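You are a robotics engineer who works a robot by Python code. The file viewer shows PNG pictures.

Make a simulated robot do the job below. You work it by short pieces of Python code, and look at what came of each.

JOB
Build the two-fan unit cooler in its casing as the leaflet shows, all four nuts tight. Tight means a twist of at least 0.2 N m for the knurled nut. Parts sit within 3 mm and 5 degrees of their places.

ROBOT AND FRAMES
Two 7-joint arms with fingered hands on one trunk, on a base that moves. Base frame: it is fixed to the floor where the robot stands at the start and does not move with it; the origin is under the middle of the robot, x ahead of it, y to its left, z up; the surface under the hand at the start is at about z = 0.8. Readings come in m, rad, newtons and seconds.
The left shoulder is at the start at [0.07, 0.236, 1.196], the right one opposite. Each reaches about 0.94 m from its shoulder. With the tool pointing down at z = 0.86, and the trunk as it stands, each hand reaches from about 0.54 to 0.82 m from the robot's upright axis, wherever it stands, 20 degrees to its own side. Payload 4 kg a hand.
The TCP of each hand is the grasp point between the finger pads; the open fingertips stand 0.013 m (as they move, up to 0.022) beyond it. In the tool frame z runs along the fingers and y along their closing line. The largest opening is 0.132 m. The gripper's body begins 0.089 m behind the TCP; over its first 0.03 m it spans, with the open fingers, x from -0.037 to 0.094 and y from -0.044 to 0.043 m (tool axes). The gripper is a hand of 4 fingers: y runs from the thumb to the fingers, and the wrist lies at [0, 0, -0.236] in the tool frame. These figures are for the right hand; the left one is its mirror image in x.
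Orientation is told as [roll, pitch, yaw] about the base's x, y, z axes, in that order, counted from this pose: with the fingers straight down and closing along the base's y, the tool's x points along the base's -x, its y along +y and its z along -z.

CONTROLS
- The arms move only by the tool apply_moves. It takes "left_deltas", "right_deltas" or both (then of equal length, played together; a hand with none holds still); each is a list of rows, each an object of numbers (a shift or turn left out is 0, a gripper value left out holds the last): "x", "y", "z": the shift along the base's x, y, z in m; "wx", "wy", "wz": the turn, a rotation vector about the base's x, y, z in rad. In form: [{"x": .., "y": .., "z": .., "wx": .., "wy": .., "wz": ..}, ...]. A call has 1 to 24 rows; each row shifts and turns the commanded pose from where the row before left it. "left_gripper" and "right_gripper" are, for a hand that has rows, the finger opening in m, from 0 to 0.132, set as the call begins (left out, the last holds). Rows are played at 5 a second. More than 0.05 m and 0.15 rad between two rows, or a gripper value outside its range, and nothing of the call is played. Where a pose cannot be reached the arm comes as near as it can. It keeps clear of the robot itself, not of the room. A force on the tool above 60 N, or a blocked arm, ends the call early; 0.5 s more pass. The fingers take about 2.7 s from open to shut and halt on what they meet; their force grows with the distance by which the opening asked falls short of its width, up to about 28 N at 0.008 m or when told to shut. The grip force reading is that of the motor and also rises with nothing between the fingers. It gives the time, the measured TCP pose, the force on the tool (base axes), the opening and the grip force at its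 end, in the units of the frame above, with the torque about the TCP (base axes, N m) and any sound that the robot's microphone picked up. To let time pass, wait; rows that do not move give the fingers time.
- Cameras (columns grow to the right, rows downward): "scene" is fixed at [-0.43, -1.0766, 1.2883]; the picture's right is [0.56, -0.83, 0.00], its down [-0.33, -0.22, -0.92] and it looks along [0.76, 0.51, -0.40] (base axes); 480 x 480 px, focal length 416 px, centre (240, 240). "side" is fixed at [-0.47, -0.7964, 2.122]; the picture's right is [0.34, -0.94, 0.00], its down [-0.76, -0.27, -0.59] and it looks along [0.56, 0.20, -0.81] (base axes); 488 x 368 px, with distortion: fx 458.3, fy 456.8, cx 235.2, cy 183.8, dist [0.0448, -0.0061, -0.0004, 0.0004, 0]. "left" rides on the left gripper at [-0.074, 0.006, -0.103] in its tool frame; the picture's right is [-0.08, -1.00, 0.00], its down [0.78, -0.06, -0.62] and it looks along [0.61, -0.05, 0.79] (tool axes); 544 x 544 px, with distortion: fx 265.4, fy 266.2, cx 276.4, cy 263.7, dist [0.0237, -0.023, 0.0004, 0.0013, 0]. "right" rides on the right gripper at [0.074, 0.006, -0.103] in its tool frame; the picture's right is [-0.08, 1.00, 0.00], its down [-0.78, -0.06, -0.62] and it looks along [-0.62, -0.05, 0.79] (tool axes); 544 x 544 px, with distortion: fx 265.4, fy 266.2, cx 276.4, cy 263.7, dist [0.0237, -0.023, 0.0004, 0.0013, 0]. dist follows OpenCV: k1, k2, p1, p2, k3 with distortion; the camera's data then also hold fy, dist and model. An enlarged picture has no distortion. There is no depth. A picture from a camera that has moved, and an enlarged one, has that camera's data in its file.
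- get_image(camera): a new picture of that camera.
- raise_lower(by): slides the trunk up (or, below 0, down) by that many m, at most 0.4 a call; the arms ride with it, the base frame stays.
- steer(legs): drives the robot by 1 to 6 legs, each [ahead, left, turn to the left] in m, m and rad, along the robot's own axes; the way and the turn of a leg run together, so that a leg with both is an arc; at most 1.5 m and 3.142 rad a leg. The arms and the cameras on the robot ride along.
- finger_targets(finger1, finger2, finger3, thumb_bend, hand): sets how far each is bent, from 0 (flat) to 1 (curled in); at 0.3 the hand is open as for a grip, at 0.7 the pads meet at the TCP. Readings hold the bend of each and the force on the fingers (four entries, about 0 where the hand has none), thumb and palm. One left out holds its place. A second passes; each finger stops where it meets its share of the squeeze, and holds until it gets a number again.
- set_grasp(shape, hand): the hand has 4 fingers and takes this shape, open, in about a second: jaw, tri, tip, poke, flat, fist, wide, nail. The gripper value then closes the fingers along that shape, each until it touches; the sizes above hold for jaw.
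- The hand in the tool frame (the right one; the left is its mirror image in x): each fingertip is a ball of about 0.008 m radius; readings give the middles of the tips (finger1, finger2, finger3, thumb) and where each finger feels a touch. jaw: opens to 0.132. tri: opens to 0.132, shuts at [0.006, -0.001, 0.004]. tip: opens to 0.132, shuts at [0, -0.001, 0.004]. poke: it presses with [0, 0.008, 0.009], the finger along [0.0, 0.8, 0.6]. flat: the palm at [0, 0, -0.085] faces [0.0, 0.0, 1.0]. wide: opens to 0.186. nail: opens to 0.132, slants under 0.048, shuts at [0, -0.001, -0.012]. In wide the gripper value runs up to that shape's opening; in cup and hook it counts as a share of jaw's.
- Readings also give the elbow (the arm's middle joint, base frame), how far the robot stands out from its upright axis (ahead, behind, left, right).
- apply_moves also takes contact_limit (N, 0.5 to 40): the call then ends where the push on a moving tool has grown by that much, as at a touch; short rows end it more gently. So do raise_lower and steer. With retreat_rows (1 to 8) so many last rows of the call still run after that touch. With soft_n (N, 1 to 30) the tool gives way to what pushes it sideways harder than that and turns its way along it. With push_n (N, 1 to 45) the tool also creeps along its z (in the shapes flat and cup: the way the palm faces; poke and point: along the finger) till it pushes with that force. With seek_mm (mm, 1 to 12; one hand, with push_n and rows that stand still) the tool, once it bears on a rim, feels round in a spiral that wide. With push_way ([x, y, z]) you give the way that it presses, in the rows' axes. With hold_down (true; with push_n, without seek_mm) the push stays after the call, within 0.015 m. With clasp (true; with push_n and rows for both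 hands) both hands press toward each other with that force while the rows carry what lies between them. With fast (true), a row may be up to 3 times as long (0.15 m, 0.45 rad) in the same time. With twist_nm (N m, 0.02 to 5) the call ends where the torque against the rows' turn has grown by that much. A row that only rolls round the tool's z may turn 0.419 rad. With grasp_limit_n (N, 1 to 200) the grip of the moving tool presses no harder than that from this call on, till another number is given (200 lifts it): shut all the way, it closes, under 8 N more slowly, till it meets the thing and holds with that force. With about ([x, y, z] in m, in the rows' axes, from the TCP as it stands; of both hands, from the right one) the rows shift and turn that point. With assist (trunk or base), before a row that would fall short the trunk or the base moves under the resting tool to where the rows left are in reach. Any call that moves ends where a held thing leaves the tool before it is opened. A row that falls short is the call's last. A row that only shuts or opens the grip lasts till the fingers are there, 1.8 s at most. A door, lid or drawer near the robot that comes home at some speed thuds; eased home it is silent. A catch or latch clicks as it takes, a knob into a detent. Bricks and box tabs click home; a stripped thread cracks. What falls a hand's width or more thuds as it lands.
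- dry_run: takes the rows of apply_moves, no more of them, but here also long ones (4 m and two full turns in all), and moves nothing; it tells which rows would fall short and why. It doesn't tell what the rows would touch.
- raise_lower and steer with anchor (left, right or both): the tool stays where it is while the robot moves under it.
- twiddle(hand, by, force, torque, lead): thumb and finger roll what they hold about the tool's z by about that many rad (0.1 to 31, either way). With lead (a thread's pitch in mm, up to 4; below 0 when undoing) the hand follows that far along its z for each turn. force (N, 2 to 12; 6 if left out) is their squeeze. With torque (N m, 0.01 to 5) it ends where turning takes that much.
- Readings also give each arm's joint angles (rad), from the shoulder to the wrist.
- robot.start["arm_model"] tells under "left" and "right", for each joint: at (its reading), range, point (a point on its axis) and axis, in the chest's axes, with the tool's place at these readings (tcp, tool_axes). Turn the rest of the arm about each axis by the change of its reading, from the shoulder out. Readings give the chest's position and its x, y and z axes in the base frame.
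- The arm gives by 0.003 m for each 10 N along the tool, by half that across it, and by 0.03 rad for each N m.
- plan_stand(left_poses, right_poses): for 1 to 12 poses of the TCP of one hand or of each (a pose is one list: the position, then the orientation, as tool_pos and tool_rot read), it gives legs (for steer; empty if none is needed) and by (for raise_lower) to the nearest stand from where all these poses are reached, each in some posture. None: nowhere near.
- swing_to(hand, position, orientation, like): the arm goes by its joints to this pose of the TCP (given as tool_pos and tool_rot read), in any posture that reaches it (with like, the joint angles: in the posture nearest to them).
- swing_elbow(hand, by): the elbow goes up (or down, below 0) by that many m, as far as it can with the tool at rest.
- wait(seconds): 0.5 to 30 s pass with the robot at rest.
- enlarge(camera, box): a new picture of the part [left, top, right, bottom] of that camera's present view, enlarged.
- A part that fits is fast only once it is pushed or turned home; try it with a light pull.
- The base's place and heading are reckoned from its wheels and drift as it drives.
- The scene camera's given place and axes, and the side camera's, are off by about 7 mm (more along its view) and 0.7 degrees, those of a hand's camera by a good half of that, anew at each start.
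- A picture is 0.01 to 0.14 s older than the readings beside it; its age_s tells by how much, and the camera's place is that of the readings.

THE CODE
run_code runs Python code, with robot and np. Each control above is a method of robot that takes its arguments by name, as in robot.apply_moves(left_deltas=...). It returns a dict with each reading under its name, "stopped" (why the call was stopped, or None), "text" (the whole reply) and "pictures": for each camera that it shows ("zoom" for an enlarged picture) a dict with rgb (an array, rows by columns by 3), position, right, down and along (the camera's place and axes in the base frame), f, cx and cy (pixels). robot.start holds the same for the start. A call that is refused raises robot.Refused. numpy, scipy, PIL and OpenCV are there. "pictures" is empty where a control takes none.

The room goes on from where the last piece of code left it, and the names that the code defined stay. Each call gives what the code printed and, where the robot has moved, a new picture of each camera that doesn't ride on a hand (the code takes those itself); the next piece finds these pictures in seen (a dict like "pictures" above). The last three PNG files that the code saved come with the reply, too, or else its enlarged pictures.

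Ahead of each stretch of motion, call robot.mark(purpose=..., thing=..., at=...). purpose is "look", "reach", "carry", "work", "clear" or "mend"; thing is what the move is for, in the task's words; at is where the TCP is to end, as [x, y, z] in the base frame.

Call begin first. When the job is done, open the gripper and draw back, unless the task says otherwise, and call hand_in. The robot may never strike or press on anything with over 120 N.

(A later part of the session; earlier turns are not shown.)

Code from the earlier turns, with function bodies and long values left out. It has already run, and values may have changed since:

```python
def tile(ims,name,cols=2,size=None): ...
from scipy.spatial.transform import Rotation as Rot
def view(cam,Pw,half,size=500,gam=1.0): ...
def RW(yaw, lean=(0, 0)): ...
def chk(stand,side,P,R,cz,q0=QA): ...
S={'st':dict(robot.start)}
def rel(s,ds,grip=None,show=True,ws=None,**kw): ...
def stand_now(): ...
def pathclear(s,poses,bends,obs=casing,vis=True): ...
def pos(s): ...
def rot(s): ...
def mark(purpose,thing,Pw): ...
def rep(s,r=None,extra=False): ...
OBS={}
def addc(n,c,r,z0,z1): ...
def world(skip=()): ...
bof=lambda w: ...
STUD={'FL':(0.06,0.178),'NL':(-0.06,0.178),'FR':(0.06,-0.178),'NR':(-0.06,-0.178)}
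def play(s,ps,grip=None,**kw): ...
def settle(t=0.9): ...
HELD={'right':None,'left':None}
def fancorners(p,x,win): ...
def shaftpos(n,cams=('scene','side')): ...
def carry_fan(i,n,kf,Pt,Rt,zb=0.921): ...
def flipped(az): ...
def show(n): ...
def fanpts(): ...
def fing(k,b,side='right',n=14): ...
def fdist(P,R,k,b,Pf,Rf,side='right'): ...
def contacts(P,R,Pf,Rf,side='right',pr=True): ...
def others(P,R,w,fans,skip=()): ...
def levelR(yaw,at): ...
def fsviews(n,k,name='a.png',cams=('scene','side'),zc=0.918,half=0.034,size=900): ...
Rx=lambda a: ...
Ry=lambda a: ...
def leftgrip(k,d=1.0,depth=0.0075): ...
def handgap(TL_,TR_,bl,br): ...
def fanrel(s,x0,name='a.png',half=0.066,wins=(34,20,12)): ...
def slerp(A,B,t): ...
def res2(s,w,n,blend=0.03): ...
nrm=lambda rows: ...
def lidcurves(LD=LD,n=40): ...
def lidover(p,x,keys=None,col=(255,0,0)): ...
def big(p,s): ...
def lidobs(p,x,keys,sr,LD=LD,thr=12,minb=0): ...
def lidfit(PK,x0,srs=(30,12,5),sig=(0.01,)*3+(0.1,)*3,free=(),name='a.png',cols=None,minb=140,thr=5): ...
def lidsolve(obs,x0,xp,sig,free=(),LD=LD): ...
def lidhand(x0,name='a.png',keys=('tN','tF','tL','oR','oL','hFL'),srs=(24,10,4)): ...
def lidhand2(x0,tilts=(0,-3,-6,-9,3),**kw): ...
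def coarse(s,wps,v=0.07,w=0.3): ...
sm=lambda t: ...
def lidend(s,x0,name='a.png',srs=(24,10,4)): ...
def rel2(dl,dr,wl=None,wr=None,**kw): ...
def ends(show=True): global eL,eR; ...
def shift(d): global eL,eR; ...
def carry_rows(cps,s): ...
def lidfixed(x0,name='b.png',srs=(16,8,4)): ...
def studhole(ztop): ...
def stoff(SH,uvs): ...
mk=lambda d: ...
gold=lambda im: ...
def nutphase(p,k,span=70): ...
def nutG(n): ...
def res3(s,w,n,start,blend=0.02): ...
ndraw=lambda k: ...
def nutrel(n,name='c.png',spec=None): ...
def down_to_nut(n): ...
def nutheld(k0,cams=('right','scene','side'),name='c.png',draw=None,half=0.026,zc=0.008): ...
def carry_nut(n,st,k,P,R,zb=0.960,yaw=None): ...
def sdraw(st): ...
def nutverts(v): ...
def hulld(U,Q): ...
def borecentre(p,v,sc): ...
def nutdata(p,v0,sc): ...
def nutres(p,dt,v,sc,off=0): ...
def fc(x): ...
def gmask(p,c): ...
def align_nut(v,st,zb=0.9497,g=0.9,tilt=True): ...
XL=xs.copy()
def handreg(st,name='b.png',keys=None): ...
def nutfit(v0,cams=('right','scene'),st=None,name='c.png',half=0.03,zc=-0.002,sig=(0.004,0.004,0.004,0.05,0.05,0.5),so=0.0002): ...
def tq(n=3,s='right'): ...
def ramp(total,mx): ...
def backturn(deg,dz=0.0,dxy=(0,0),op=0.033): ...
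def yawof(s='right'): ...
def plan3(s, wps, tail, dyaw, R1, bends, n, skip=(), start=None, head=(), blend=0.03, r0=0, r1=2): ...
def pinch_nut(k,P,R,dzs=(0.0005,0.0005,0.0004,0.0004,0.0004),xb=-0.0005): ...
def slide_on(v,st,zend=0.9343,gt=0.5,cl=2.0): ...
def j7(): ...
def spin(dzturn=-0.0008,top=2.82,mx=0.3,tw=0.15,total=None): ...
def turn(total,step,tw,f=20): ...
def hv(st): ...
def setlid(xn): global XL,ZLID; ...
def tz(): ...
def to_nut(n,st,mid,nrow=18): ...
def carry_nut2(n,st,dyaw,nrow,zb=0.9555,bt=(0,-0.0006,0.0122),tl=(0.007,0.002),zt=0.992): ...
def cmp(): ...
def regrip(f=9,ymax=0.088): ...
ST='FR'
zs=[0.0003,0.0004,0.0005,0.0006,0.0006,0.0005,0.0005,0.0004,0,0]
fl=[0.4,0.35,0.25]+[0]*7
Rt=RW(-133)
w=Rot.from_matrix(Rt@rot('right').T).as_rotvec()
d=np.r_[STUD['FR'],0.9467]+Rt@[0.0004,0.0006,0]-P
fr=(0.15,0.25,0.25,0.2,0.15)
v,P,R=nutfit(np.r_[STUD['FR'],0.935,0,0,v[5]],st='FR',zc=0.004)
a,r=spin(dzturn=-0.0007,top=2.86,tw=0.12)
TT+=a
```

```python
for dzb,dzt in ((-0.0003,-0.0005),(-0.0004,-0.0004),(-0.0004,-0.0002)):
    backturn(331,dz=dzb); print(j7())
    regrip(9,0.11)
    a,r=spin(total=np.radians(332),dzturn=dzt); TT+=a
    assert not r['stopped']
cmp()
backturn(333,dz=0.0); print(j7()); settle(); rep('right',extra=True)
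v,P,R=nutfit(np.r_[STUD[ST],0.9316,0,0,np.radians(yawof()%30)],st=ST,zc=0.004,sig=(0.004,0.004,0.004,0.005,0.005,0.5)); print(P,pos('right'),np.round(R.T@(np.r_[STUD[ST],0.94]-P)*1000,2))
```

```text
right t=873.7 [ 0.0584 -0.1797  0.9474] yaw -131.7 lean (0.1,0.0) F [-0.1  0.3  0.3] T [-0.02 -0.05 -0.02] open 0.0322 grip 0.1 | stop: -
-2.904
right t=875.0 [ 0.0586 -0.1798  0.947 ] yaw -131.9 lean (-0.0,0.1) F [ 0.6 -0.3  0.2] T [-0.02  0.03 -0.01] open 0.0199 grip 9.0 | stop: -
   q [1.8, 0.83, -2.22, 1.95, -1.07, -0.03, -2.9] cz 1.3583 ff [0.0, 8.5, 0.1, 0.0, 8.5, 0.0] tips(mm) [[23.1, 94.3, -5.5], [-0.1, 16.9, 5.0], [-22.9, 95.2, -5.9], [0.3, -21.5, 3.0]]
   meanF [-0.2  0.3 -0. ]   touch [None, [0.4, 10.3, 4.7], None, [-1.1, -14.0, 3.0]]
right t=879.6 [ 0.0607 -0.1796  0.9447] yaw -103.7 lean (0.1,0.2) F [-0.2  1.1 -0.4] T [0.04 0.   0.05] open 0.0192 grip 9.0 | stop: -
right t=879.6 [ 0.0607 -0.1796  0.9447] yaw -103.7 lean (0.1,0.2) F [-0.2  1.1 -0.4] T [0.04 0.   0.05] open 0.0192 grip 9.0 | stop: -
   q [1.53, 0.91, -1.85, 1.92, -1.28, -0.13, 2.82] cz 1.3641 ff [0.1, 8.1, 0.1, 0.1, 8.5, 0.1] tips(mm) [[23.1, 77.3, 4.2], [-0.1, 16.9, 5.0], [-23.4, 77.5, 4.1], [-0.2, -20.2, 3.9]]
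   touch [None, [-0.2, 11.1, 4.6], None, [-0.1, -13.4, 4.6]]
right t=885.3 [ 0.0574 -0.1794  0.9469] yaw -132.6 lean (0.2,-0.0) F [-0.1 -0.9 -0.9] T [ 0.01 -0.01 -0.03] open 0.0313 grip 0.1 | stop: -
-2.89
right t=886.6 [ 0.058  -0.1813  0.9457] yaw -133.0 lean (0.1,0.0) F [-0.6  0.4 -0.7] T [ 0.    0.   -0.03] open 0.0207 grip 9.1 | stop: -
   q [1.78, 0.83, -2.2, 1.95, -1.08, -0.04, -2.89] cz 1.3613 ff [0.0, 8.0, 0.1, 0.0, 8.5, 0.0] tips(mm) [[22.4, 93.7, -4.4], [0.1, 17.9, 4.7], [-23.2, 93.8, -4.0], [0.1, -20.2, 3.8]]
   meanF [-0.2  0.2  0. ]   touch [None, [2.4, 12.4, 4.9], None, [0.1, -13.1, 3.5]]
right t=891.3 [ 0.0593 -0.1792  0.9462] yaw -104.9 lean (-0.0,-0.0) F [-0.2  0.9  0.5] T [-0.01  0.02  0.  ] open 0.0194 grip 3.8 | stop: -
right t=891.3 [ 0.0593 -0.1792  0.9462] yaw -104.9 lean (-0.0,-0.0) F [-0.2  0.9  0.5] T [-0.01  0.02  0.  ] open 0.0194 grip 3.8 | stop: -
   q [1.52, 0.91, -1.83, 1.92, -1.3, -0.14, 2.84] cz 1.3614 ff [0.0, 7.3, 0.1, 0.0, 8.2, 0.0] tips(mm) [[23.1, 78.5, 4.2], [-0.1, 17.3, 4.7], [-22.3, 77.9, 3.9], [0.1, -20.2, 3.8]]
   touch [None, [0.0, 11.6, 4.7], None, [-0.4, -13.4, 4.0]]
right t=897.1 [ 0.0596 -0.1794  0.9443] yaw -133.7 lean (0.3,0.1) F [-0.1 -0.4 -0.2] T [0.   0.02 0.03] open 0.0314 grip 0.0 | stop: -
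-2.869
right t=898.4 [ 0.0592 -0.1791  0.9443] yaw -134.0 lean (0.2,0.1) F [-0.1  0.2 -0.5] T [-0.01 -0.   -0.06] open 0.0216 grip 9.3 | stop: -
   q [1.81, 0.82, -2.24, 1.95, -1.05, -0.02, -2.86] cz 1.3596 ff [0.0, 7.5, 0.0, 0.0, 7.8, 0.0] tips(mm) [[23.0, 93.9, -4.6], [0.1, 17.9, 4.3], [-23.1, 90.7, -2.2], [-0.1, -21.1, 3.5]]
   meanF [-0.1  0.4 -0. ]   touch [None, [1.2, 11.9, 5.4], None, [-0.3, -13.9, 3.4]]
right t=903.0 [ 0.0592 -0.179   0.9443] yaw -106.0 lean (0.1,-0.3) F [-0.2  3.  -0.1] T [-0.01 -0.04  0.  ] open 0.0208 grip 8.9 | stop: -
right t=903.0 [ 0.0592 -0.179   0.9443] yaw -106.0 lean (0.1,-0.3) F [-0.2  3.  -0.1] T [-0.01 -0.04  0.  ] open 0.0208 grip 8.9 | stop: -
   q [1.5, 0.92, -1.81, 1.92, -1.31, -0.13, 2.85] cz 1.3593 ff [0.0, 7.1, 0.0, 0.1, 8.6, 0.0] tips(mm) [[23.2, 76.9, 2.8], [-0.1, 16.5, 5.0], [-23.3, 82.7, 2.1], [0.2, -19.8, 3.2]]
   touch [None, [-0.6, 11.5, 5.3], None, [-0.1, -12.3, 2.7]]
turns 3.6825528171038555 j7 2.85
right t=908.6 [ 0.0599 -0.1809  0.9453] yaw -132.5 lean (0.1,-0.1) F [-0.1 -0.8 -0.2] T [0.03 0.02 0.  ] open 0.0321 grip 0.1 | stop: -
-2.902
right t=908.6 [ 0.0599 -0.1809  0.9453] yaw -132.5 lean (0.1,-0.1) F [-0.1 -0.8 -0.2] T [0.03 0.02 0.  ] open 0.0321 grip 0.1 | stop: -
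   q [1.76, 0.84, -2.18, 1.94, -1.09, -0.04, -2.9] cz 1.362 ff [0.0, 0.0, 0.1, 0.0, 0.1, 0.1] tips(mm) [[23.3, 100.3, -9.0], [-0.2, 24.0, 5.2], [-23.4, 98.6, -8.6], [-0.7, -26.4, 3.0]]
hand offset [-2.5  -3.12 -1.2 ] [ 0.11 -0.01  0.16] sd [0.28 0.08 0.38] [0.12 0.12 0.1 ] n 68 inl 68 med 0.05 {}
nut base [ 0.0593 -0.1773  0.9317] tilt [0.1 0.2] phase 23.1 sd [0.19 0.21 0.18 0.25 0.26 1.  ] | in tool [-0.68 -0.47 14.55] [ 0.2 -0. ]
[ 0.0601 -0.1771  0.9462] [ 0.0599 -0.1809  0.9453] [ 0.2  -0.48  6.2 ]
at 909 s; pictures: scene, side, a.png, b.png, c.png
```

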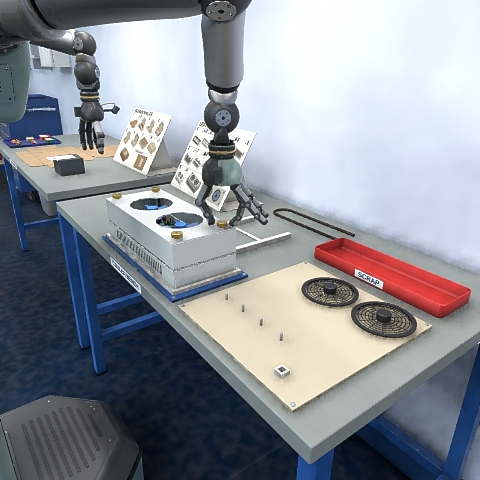

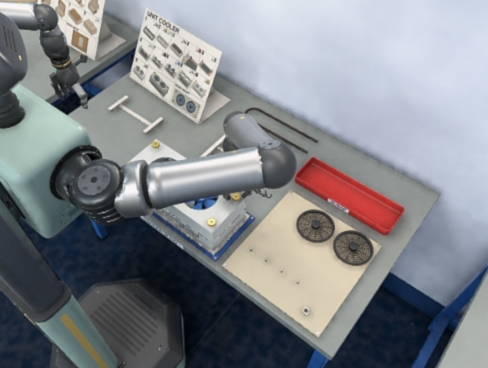

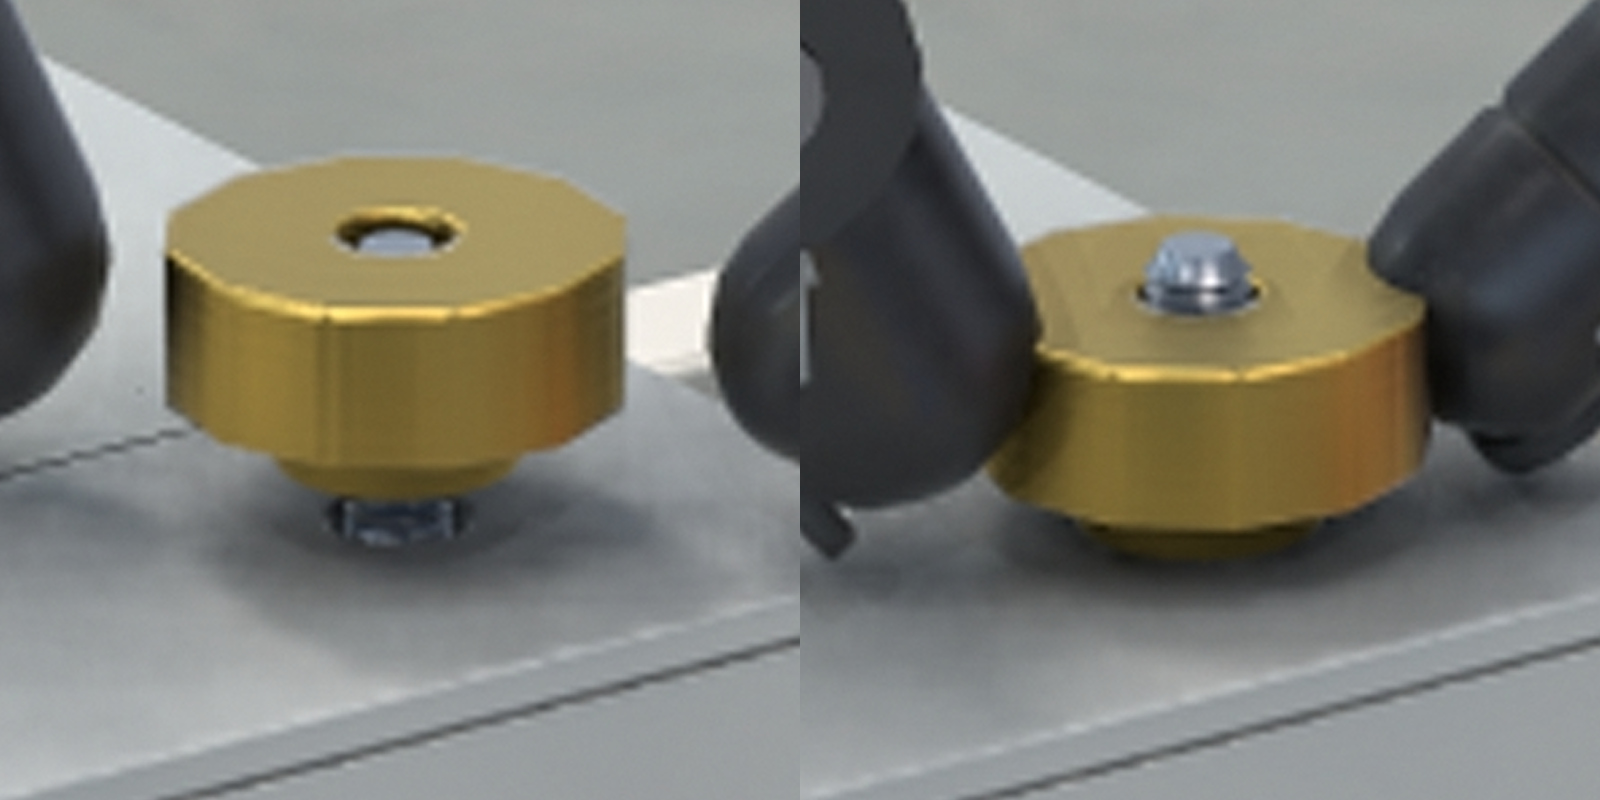

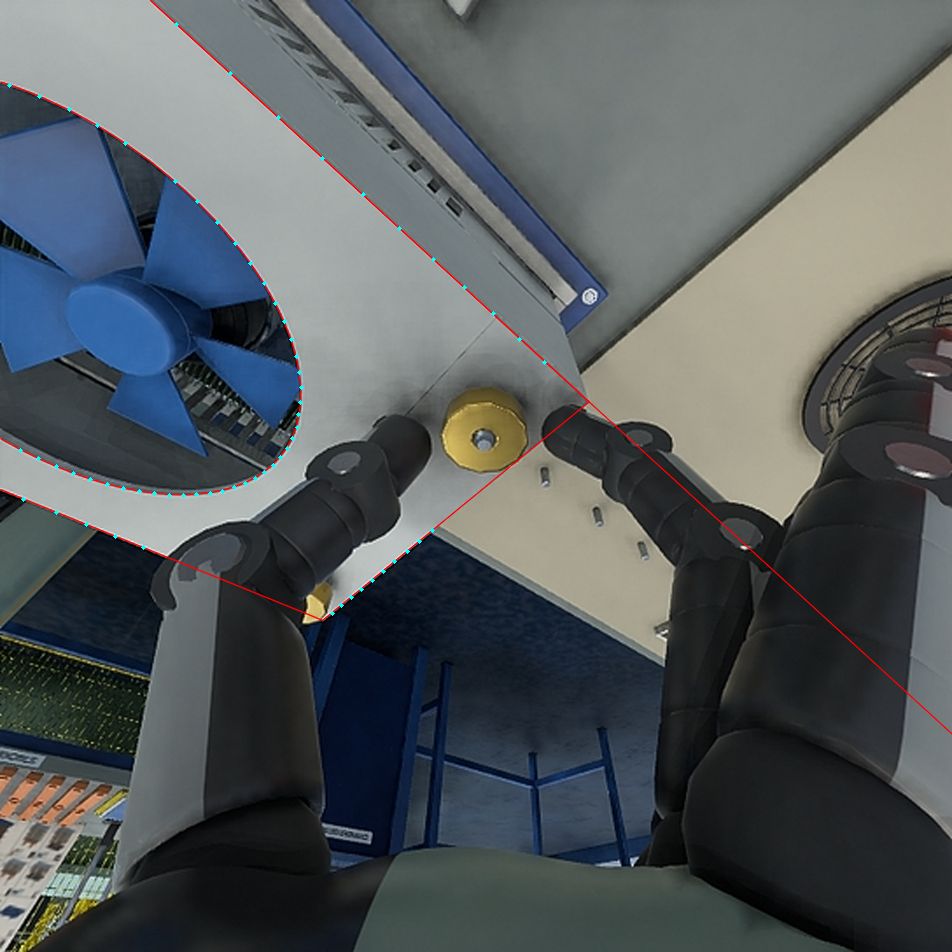

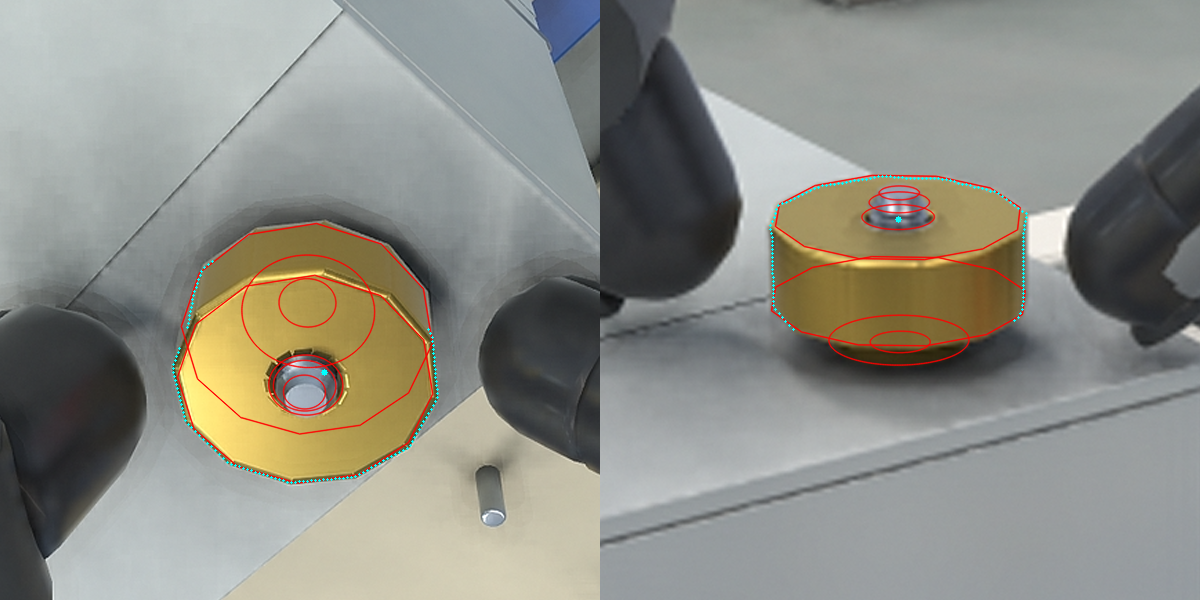

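```python
d=np.array([0,0.0007,-0.0015]); r=rel('right',[d*0.6,d*0.4],grip=0.028)
regrip(28,0.11)
a,r=spin(total=np.radians(150),dzturn=0,tw=0.16,mx=0.22); TT+=a
assert not r['stopped']
q0=hv(ST); y0=yawof()
r=rel('right',[(0,0,-0.00001)]*20,ws=[(0,0,-0.07)]*20,twist_nm=0.26); rep('right',extra=True); TT+=np.radians((y0-yawof())%360)
q=hv(ST); tile([q0['rgb'],q['rgb']],'b.png',2); print(TT/6.283,r['stopped'])
```

```text
right t=909.7 [ 0.058  -0.1802  0.9448] yaw -132.8 lean (-0.0,-0.0) F [ 0.1  0.4 -1. ] T [ 0.    0.   -0.04] open 0.0284 grip 0.0 | stop: -
right t=911.0 [ 0.057  -0.1794  0.9436] yaw -132.8 lean (-0.0,-0.0) F [-1.7 -0.9 -0.6] T [-0.05 -0.04 -0.02] open 0.0222 grip 28.1 | stop: -
   q [1.76, 0.84, -2.18, 1.95, -1.08, -0.05, -2.9] cz 1.362 ff [0.0, 24.3, 0.0, 0.0, 25.1, 0.0] tips(mm) [[22.8, 89.8, -1.4], [0.0, 17.3, 4.0], [-22.8, 91.2, -3.1], [0.0, -19.2, 3.2]]
   meanF [-0.8 -0.4  0.1]   touch [None, [0.2, 12.1, 4.5], None, [-0.4, -12.8, 2.3]]
right t=914.1 [ 0.0596 -0.179   0.9432] yaw 77.7 lean (0.2,0.1) F [-1.1  2.1  0.6] T [0.01 0.   0.02] open 0.0212 grip 28.5 | stop: -
right t=914.1 [ 0.0596 -0.179   0.9432] yaw 77.7 lean (0.2,0.1) F [-1.1  2.1  0.6] T [0.01 0.   0.02] open 0.0212 grip 28.5 | stop: -
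   q [1.59, 0.89, -1.94, 1.92, -1.23, -0.11, -0.33] cz 1.3618 ff [0.1, 25.6, 0.0, 0.0, 23.8, 0.0] tips(mm) [[23.0, 83.0, 2.2], [0.0, 17.3, 4.0], [-23.5, 78.7, 3.9], [-0.6, -17.6, 2.5]]
   touch [None, [1.1, 12.9, 4.9], None, [-0.4, -11.9, 3.2]]
right t=918.5 [ 0.0597 -0.1792  0.9432] yaw -2.8 lean (0.3,-0.0) F [ 0.9 -0.2 -0.5] T [ 0.02 -0.    0.08] open 0.0212 grip 28.0 | stop: -
right t=918.5 [ 0.0597 -0.1792  0.9432] yaw -2.8 lean (0.3,-0.0) F [ 0.9 -0.2 -0.5] T [ 0.02 -0.    0.08] open 0.0212 grip 28.0 | stop: -
   q [1.54, 0.91, -1.86, 1.92, -1.28, -0.12, 1.06] cz 1.3584 ff [0.0, 24.6, 0.0, 0.1, 24.3, 0.0] tips(mm) [[23.0, 83.0, 2.2], [0.0, 17.3, 4.0], [-23.5, 78.7, 3.9], [-0.6, -17.6, 2.5]]
   touch [None, [0.0, 12.0, 4.5], None, [0.0, -11.8, 3.6]]
4.322690948247814 None
at 919 s; pictures: scene, side, b.png
```

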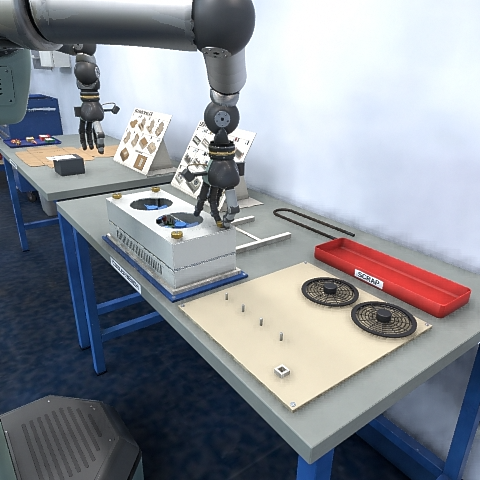

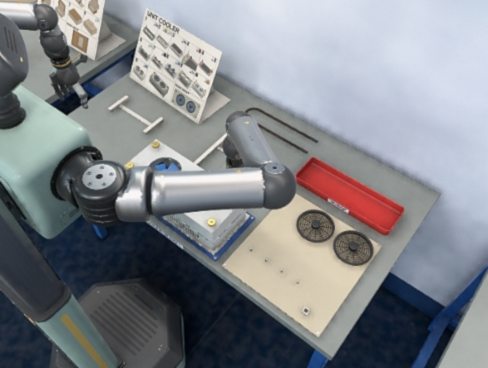

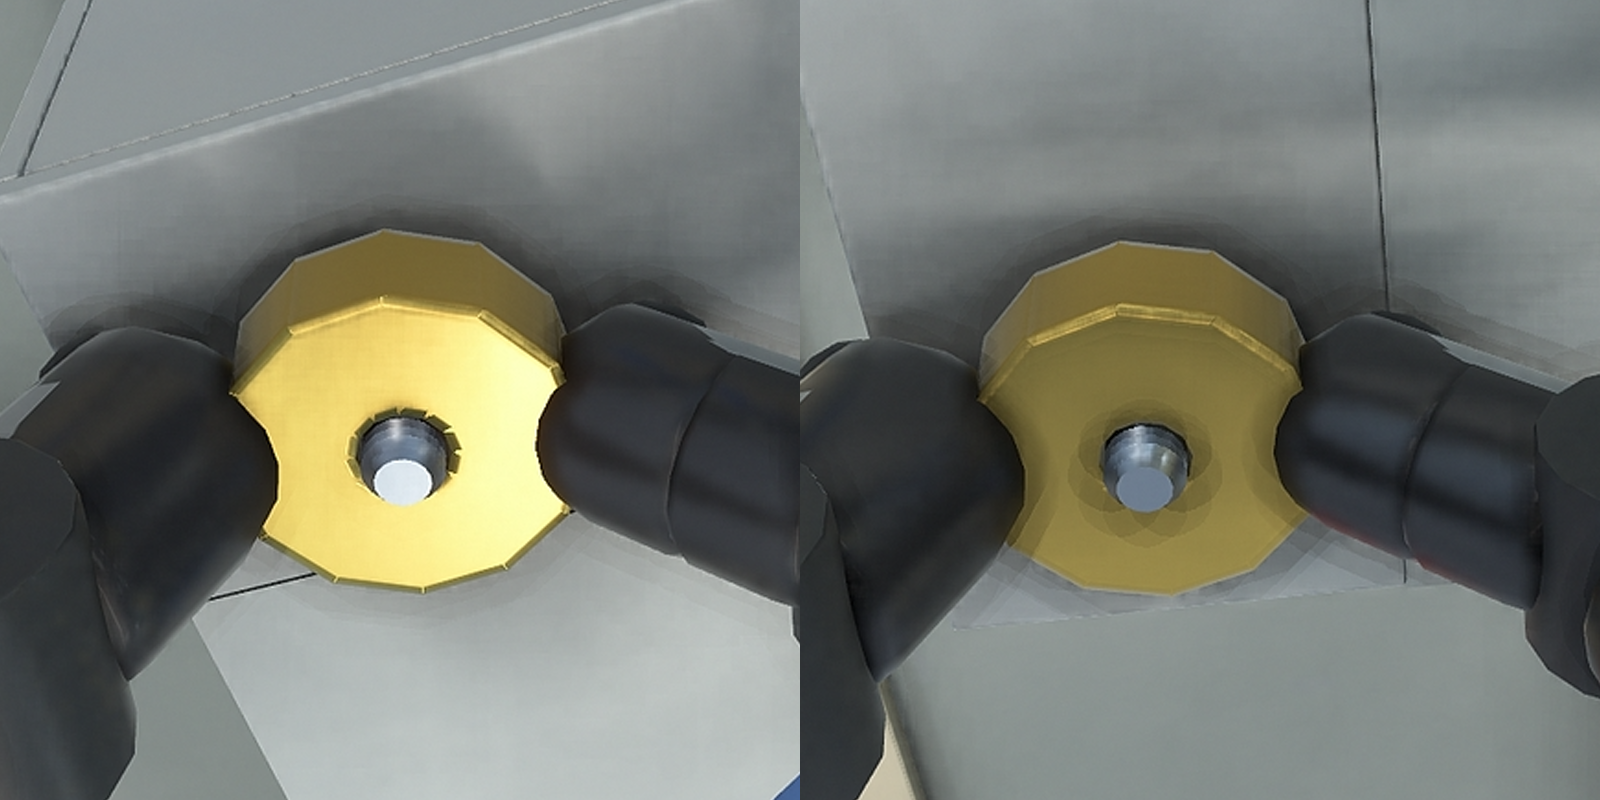

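```python
q0=q; y0=yawof()
r=rel('right',[(0,0,-0.00001)]*12,ws=[(0,0,-0.055)]*12,twist_nm=0.24); rep('right',extra=True); TT+=np.radians((y0-yawof())%360)
q=hv(ST); tile([q0['rgb'],q['rgb']],'b.png',2); print(TT/6.283,r['stopped']); tq(2)
```

```text
right t=921.3 [ 0.0596 -0.1793  0.9437] yaw -40.3 lean (0.2,-0.1) F [0.  0.5 0.1] T [ 0.04 -0.04  0.2 ] open 0.0211 grip 28.1 | stop: -
right t=921.3 [ 0.0596 -0.1793  0.9437] yaw -40.3 lean (0.2,-0.1) F [0.  0.5 0.1] T [ 0.04 -0.04  0.2 ] open 0.0211 grip 28.1 | stop: -
   q [1.53, 0.91, -1.86, 1.92, -1.28, -0.13, 1.71] cz 1.3616 ff [0.0, 25.7, 0.0, 0.0, 25.9, 0.0] tips(mm) [[23.0, 83.0, 2.2], [0.0, 17.3, 4.0], [-23.5, 78.7, 3.9], [0.1, -18.1, 2.2]]
   touch [None, [-0.6, 11.4, 3.7], None, [0.7, -12.3, 2.7]]
4.426939873921749 None
T [0.21 0.23] mean [ 0.037 -0.014  0.22 ] F [ 0.7 -0.6  0. ]
at 922 s; pictures: scene, side, b.png
```

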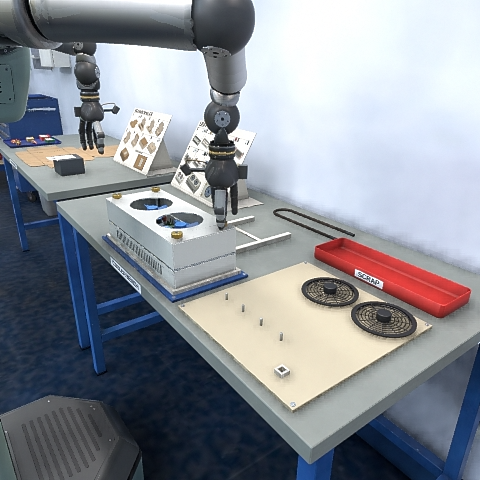

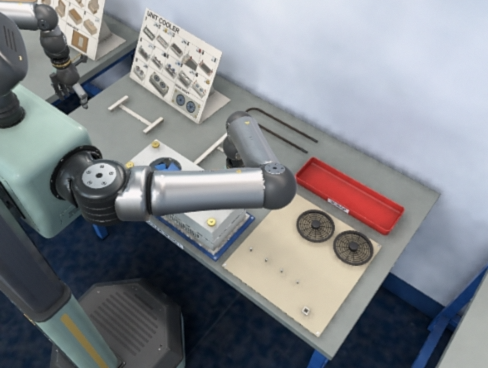

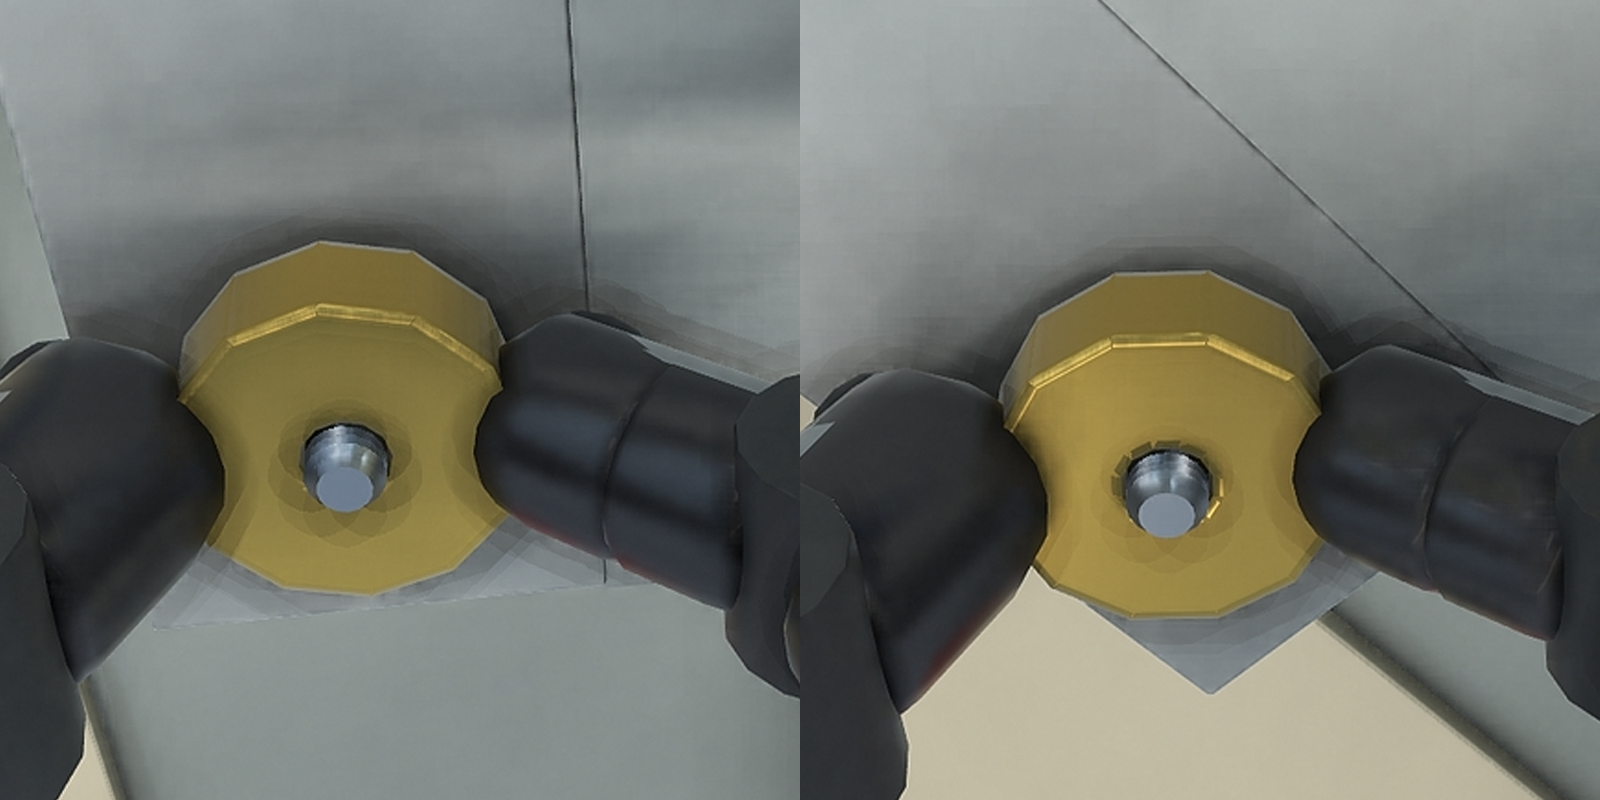

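```python
q0=q; y0=yawof()
r=rel('right',[(0,0,0)]*8,ws=[(0,0,-0.048)]*8,twist_nm=0.13); rep('right',extra=True); TT+=np.radians((y0-yawof())%360)
q=hv(ST); tile([q0['rgb'],q['rgb']],'b.png',2); print(TT/6.283,r['stopped']); tq(2)
```

```text
right t=924.9 [ 0.0579 -0.1797  0.9451] yaw -61.9 lean (0.0,-0.1) F [ 0.8 -0.8 -0.5] T [0.03 0.   0.34] open 0.0212 grip 28.4 | stop: -
right t=924.9 [ 0.0579 -0.1797  0.9451] yaw -61.9 lean (0.0,-0.1) F [ 0.8 -0.8 -0.5] T [0.03 0.   0.34] open 0.0212 grip 28.4 | stop: -
   q [1.53, 0.91, -1.85, 1.93, -1.28, -0.13, 2.09] cz 1.359 ff [0.1, 28.3, 0.0, 0.1, 27.6, 0.0] tips(mm) [[23.0, 83.0, 2.2], [0.0, 17.3, 4.0], [-23.5, 78.7, 3.9], [0.5, -17.9, 3.9]]
   touch [None, [-1.8, 12.2, 4.5], None, [0.8, -11.9, 3.3]]
4.486786762342248 None
T [0.34 0.34] mean [ 0.06  -0.021  0.34 ] F [ 1.3 -0.3 -0. ]
at 926 s; pictures: scene, side, b.png
```

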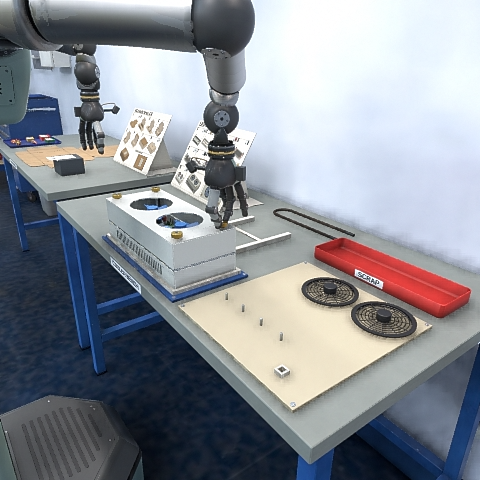

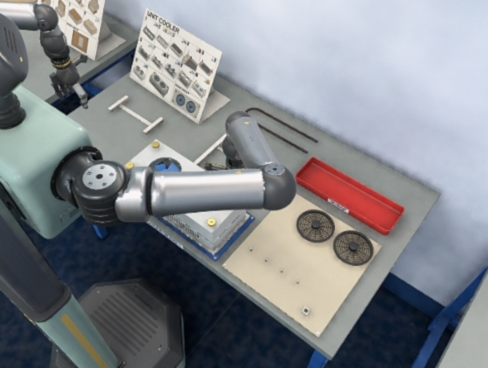

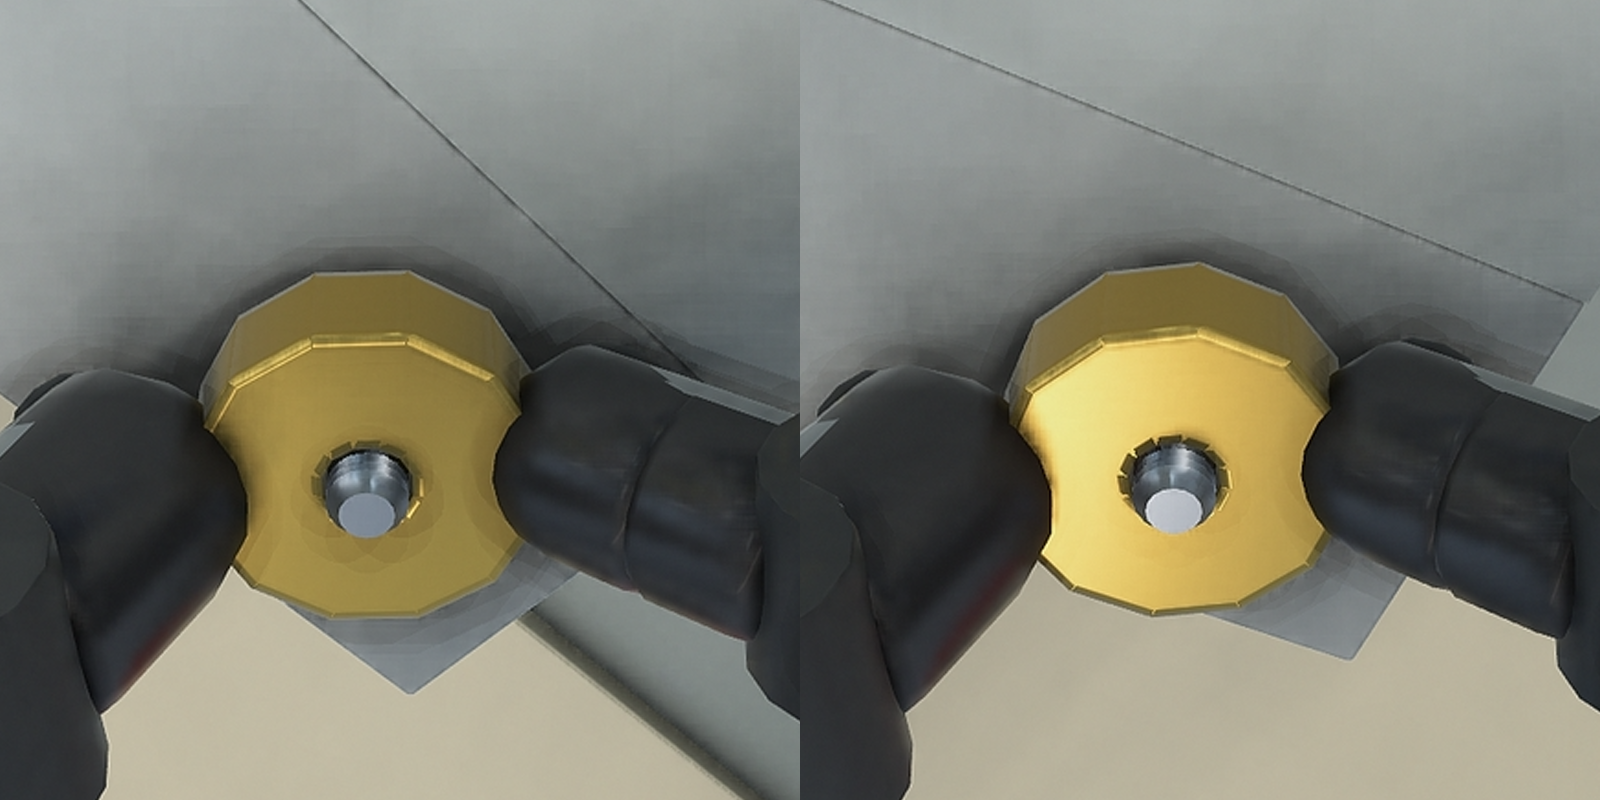

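```python
xn=lidfixed(XL); print(np.round((xn-XL)[:3]*1000,2),np.round(np.degrees((xn-XL)[3:]),2))
vN,_,_=nutfit(np.r_[STUD['NR'],0.9308,0,0,np.radians(10)],cams=('scene',),zc=0.006,sig=(0.0005,0.0005,0.002,0.004,0.004,0.5))
p=view('scene',np.r_[STUD['NR'],0.938],0.022,800); tile([p['rgb']],'a.png',1)
print(OBS['g1'],OBS['g1k'],OBS['g2'],OBS['g2k'])
stand,cz=stand_now(); q0=np.array([1.4,0.8,-2.1,0.9,-0.9,0.3,0])
for dz in (0,-0.03,-0.06,-0.1):
    for nm,Pq in (('g1',(0.1987,-0.401,0.83)),('g2',(0.2045,-0.5422,0.83)),('oL',(0,0.08,0.99)),('oR',(0,-0.08,0.99))):
        q,e,mg,_=chk(stand,'right',np.array(Pq),RW(90),cz+dz,q0=q0); print(dz,nm,np.round(q,2),'%.4f'%e,'%.2f'%mg.min())
```

```text
lid [-0.0008  0.0017  0.9311] rot [-0.01 -0.08  0.27] sd [0.06 0.08 0.05] [0.01 0.03 0.02] n 330 inl 314 med 0.15 {}
[-0.11 -0.23  0.03] [-0.07 -0.03 -0.04]
nut base [-0.0604 -0.1768  0.9306] tilt [0. 0.] phase 4.4 sd [0.28 0.45 0.29 0.21 0.21 1.19] | in tool [  57.38 -103.97   13.56] [-0.  0.]
('c', array([ 0.1987, -0.401 ]), 0.064, 0.811, 0.819) ('c', array([ 0.1987, -0.401 ]), 0.014, 0.811, 0.832) ('c', array([ 0.2045, -0.5422]), 0.064, 0.811, 0.819) ('c', array([ 0.2045, -0.5422]), 0.014, 0.811, 0.832)
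0 g1 [ 1.23  0.62 -1.79  0.49 -1.12  0.22 -1.6 ] 0.0000 0.34
0 g2 [ 1.17  0.59 -2.57  0.12 -0.04  1.11 -0.67] 0.2029 0.00
0 oL [ 1.78  0.18 -1.99  1.96 -1.14  0.05  0.19] 0.0000 0.32
0 oR [ 1.76  0.68 -2.01  2.18 -1.22 -0.06 -0.1 ] 0.0000 0.24
-0.03 g1 [ 1.29  0.7  -1.75  0.65 -1.18  0.16 -1.56] 0.0000 0.29
-0.03 g2 [ 1.24  0.64 -2.57  0.22 -0.05  1.11 -0.68] 0.2012 0.00
-0.03 oL [ 1.86  0.19 -1.98  2.   -1.13  0.12  0.21] 0.0000 0.33
-0.03 oR [ 1.85  0.68 -2.02  2.22 -1.23  0.02 -0.07] 0.0000 0.24
-0.06 g1 [ 1.36  0.76 -1.79  0.76 -1.21  0.15 -1.51] 0.0000 0.26
-0.06 g2 [ 1.26  0.61 -2.57  0.13 -0.22  1.18 -0.84] 0.1797 0.00
-0.06 oL [ 1.94  0.2  -1.97  2.02 -1.13  0.2   0.24] 0.0000 0.34
-0.06 oR [ 1.95  0.69 -2.02  2.24 -1.23  0.1  -0.05] 0.0000 0.23
-0.1 g1 [ 1.47  0.8  -1.85  0.87 -1.25  0.17 -1.45] 0.0000 0.22
-0.1 g2 [ 1.38  0.6  -2.57  0.2  -0.62  1.13 -1.21] 0.1302 0.00
-0.1 oL [ 2.04  0.21 -1.94  2.04 -1.12  0.3   0.25] 0.0000 0.34
-0.1 oR [ 2.07  0.69 -2.02  2.27 -1.24  0.22 -0.03] 0.0000 0.23
at 926 s; pictures: b.png, c.png, a.png
```

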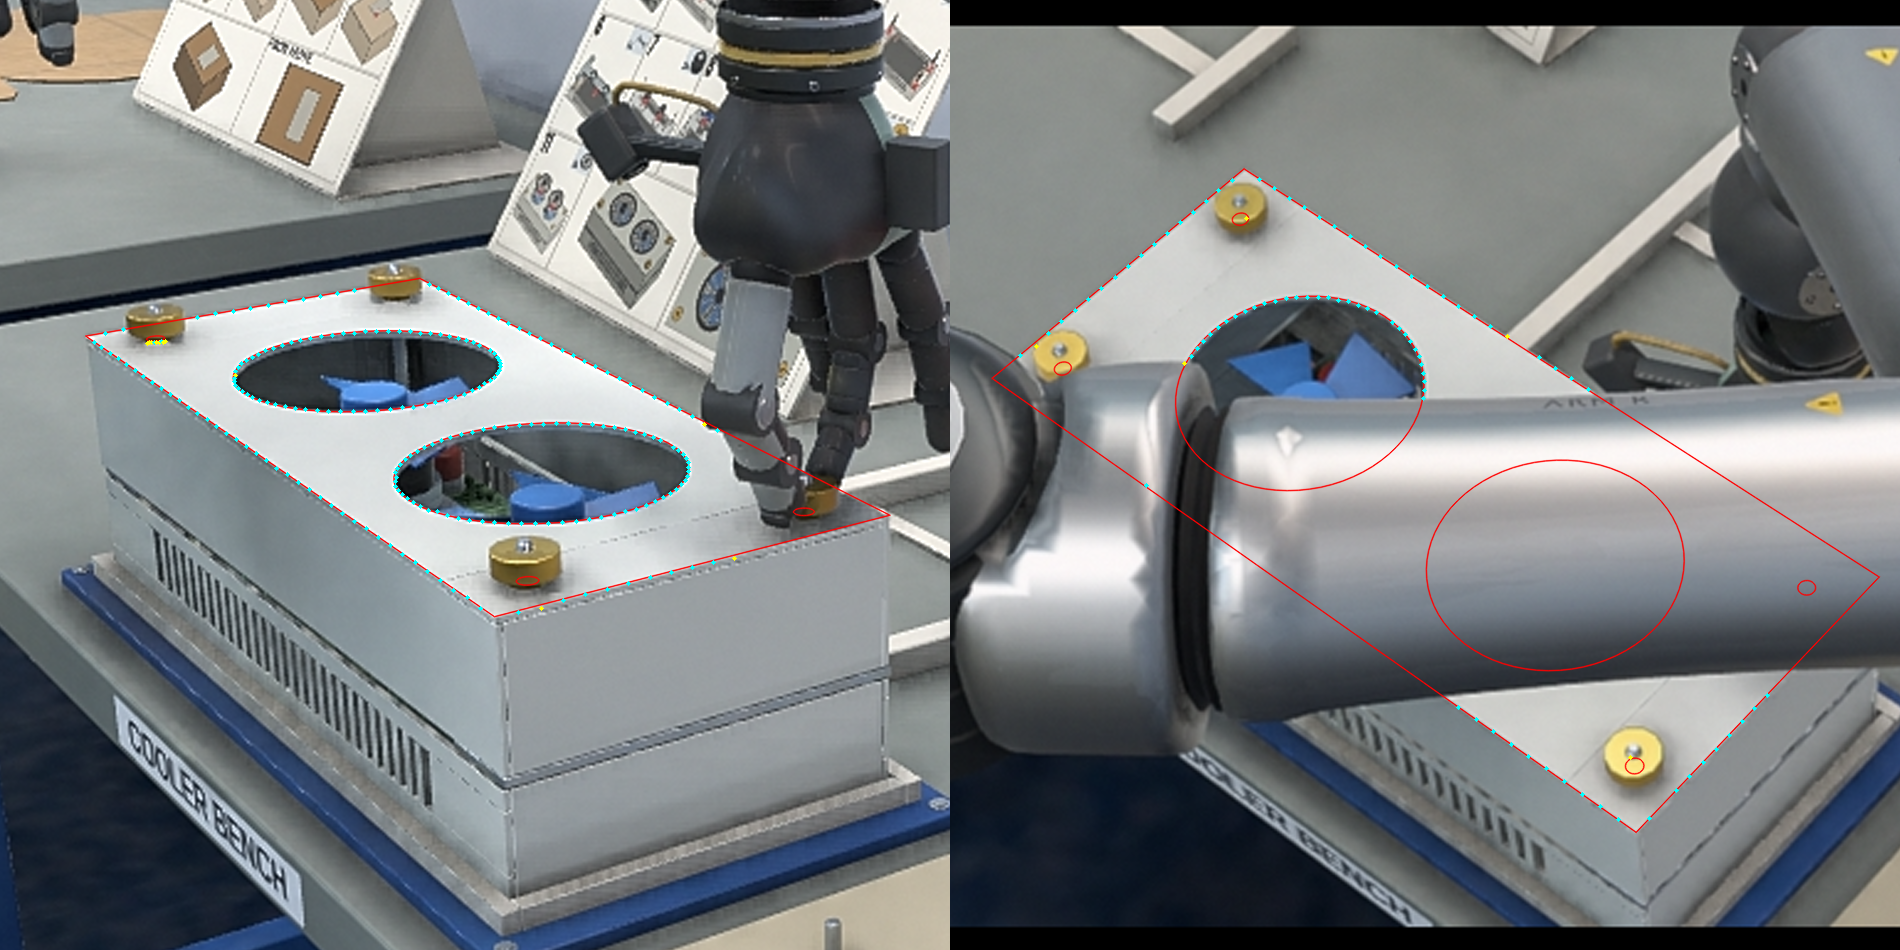

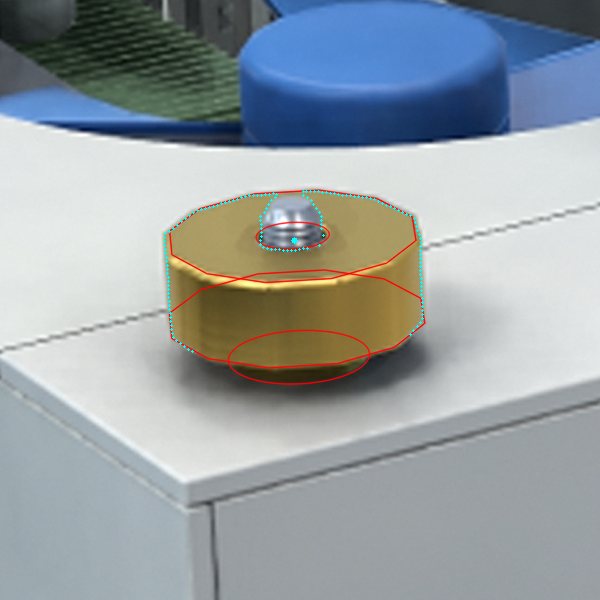

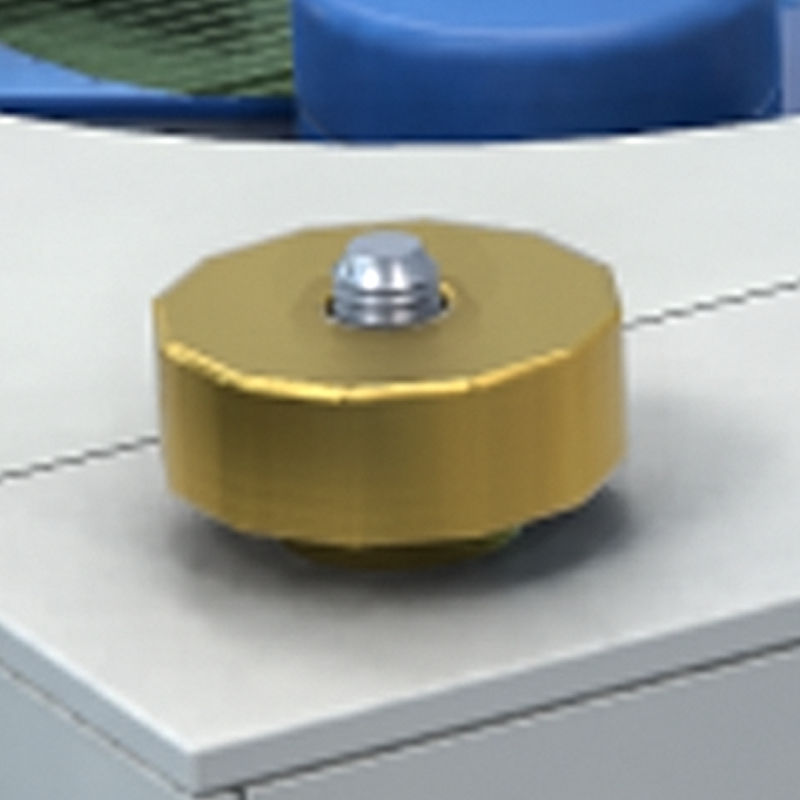

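```python
setlid(xn); addc('nFR',STUD['FR'],0.013,0.931,0.9445); STUD['NR']=(-0.0603,-0.1770)
mark('clear','knurled nut 4',np.r_[STUD['FR'],0.965])
rel('right',[(0,0,0.0006)],grip=0.036); assert S['st']['right_opening']>0.031
Rg=RW(10); P0=pos('right'); H=np.r_[STUD['NR'],0.9605]+Rg@[0.0005,0.0006,0]+[-0.0005,-0.0017,0]; tl=[0.005,0.002]
ps,c_,ok=plan3('right',[P0+[-0.012,0,0.034],np.r_[H[:2]+[0.015,0],0.98],H+[0,0,sum(tl)]],tl,10-yawof(),Rg,[0.02,bof(0.036),0.02,bof(0.036)],9,skip=('studFR','nFR'),head=(0.005,0.009),blend=0.015,r0=2,r1=1)
c2=pathclear('right',ps[3:],[0.02,bof(0.036),0.02,bof(0.036)],obs=world(())); print(c2[:2])
assert ok and c2[0]>0.004
mark('reach','knurled nut 1',np.r_[STUD['NR'],0.9445])
play('right',ps); settle(); ST='NR'
v,P,R=nutfit(np.r_[STUD[ST],0.9306,0,0,np.radians(4.4)],st=ST,zc=0.006,sig=(0.002,0.002,0.001,0.005,0.005,0.5)); print(P,pos('right'),np.round(R.T@(np.r_[STUD[ST],0.94]-P)*1000,2))
```

```text
right t=927.6 [ 0.0585 -0.1775  0.9453] yaw -62.6 lean (-0.0,0.1) F [-1.1 -0.6  0.5] T [0.01 0.04 0.01] open 0.0376 grip 0.1 | stop: -
13 rows; step 0.0178 turn 0.146; clearance (0.002, 'lid') [ 0.059 -0.177  0.947] every row is in reach
(0.0092, 'nNR')
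right t=930.5 [-0.0623 -0.179   0.9599] yaw 9.9 lean (0.1,0.2) F [0.6 0.2 0.1] T [-0.01  0.01  0.01] open 0.0376 grip 0.1 | stop: -
hand offset [ 0.67 -1.51 -0.25] [0.   0.04 0.2 ] sd [0.16 0.06 0.29] [0.13 0.08 0.07] n 80 inl 78 med 0.06 {}
nut base [-0.0602 -0.1767  0.9309] tilt [-0.   0.1] phase 5.1 sd [0.21 0.22 0.23 0.26 0.27 1.03] | in tool [-1.5   1.32 29.4 ] [ 0.2 -0.1]
[-0.0614 -0.1781  0.9603] [-0.0623 -0.179   0.9599] [-1.3   1.01 20.26]
at 931 s; pictures: scene, side, b.png, c.png
```

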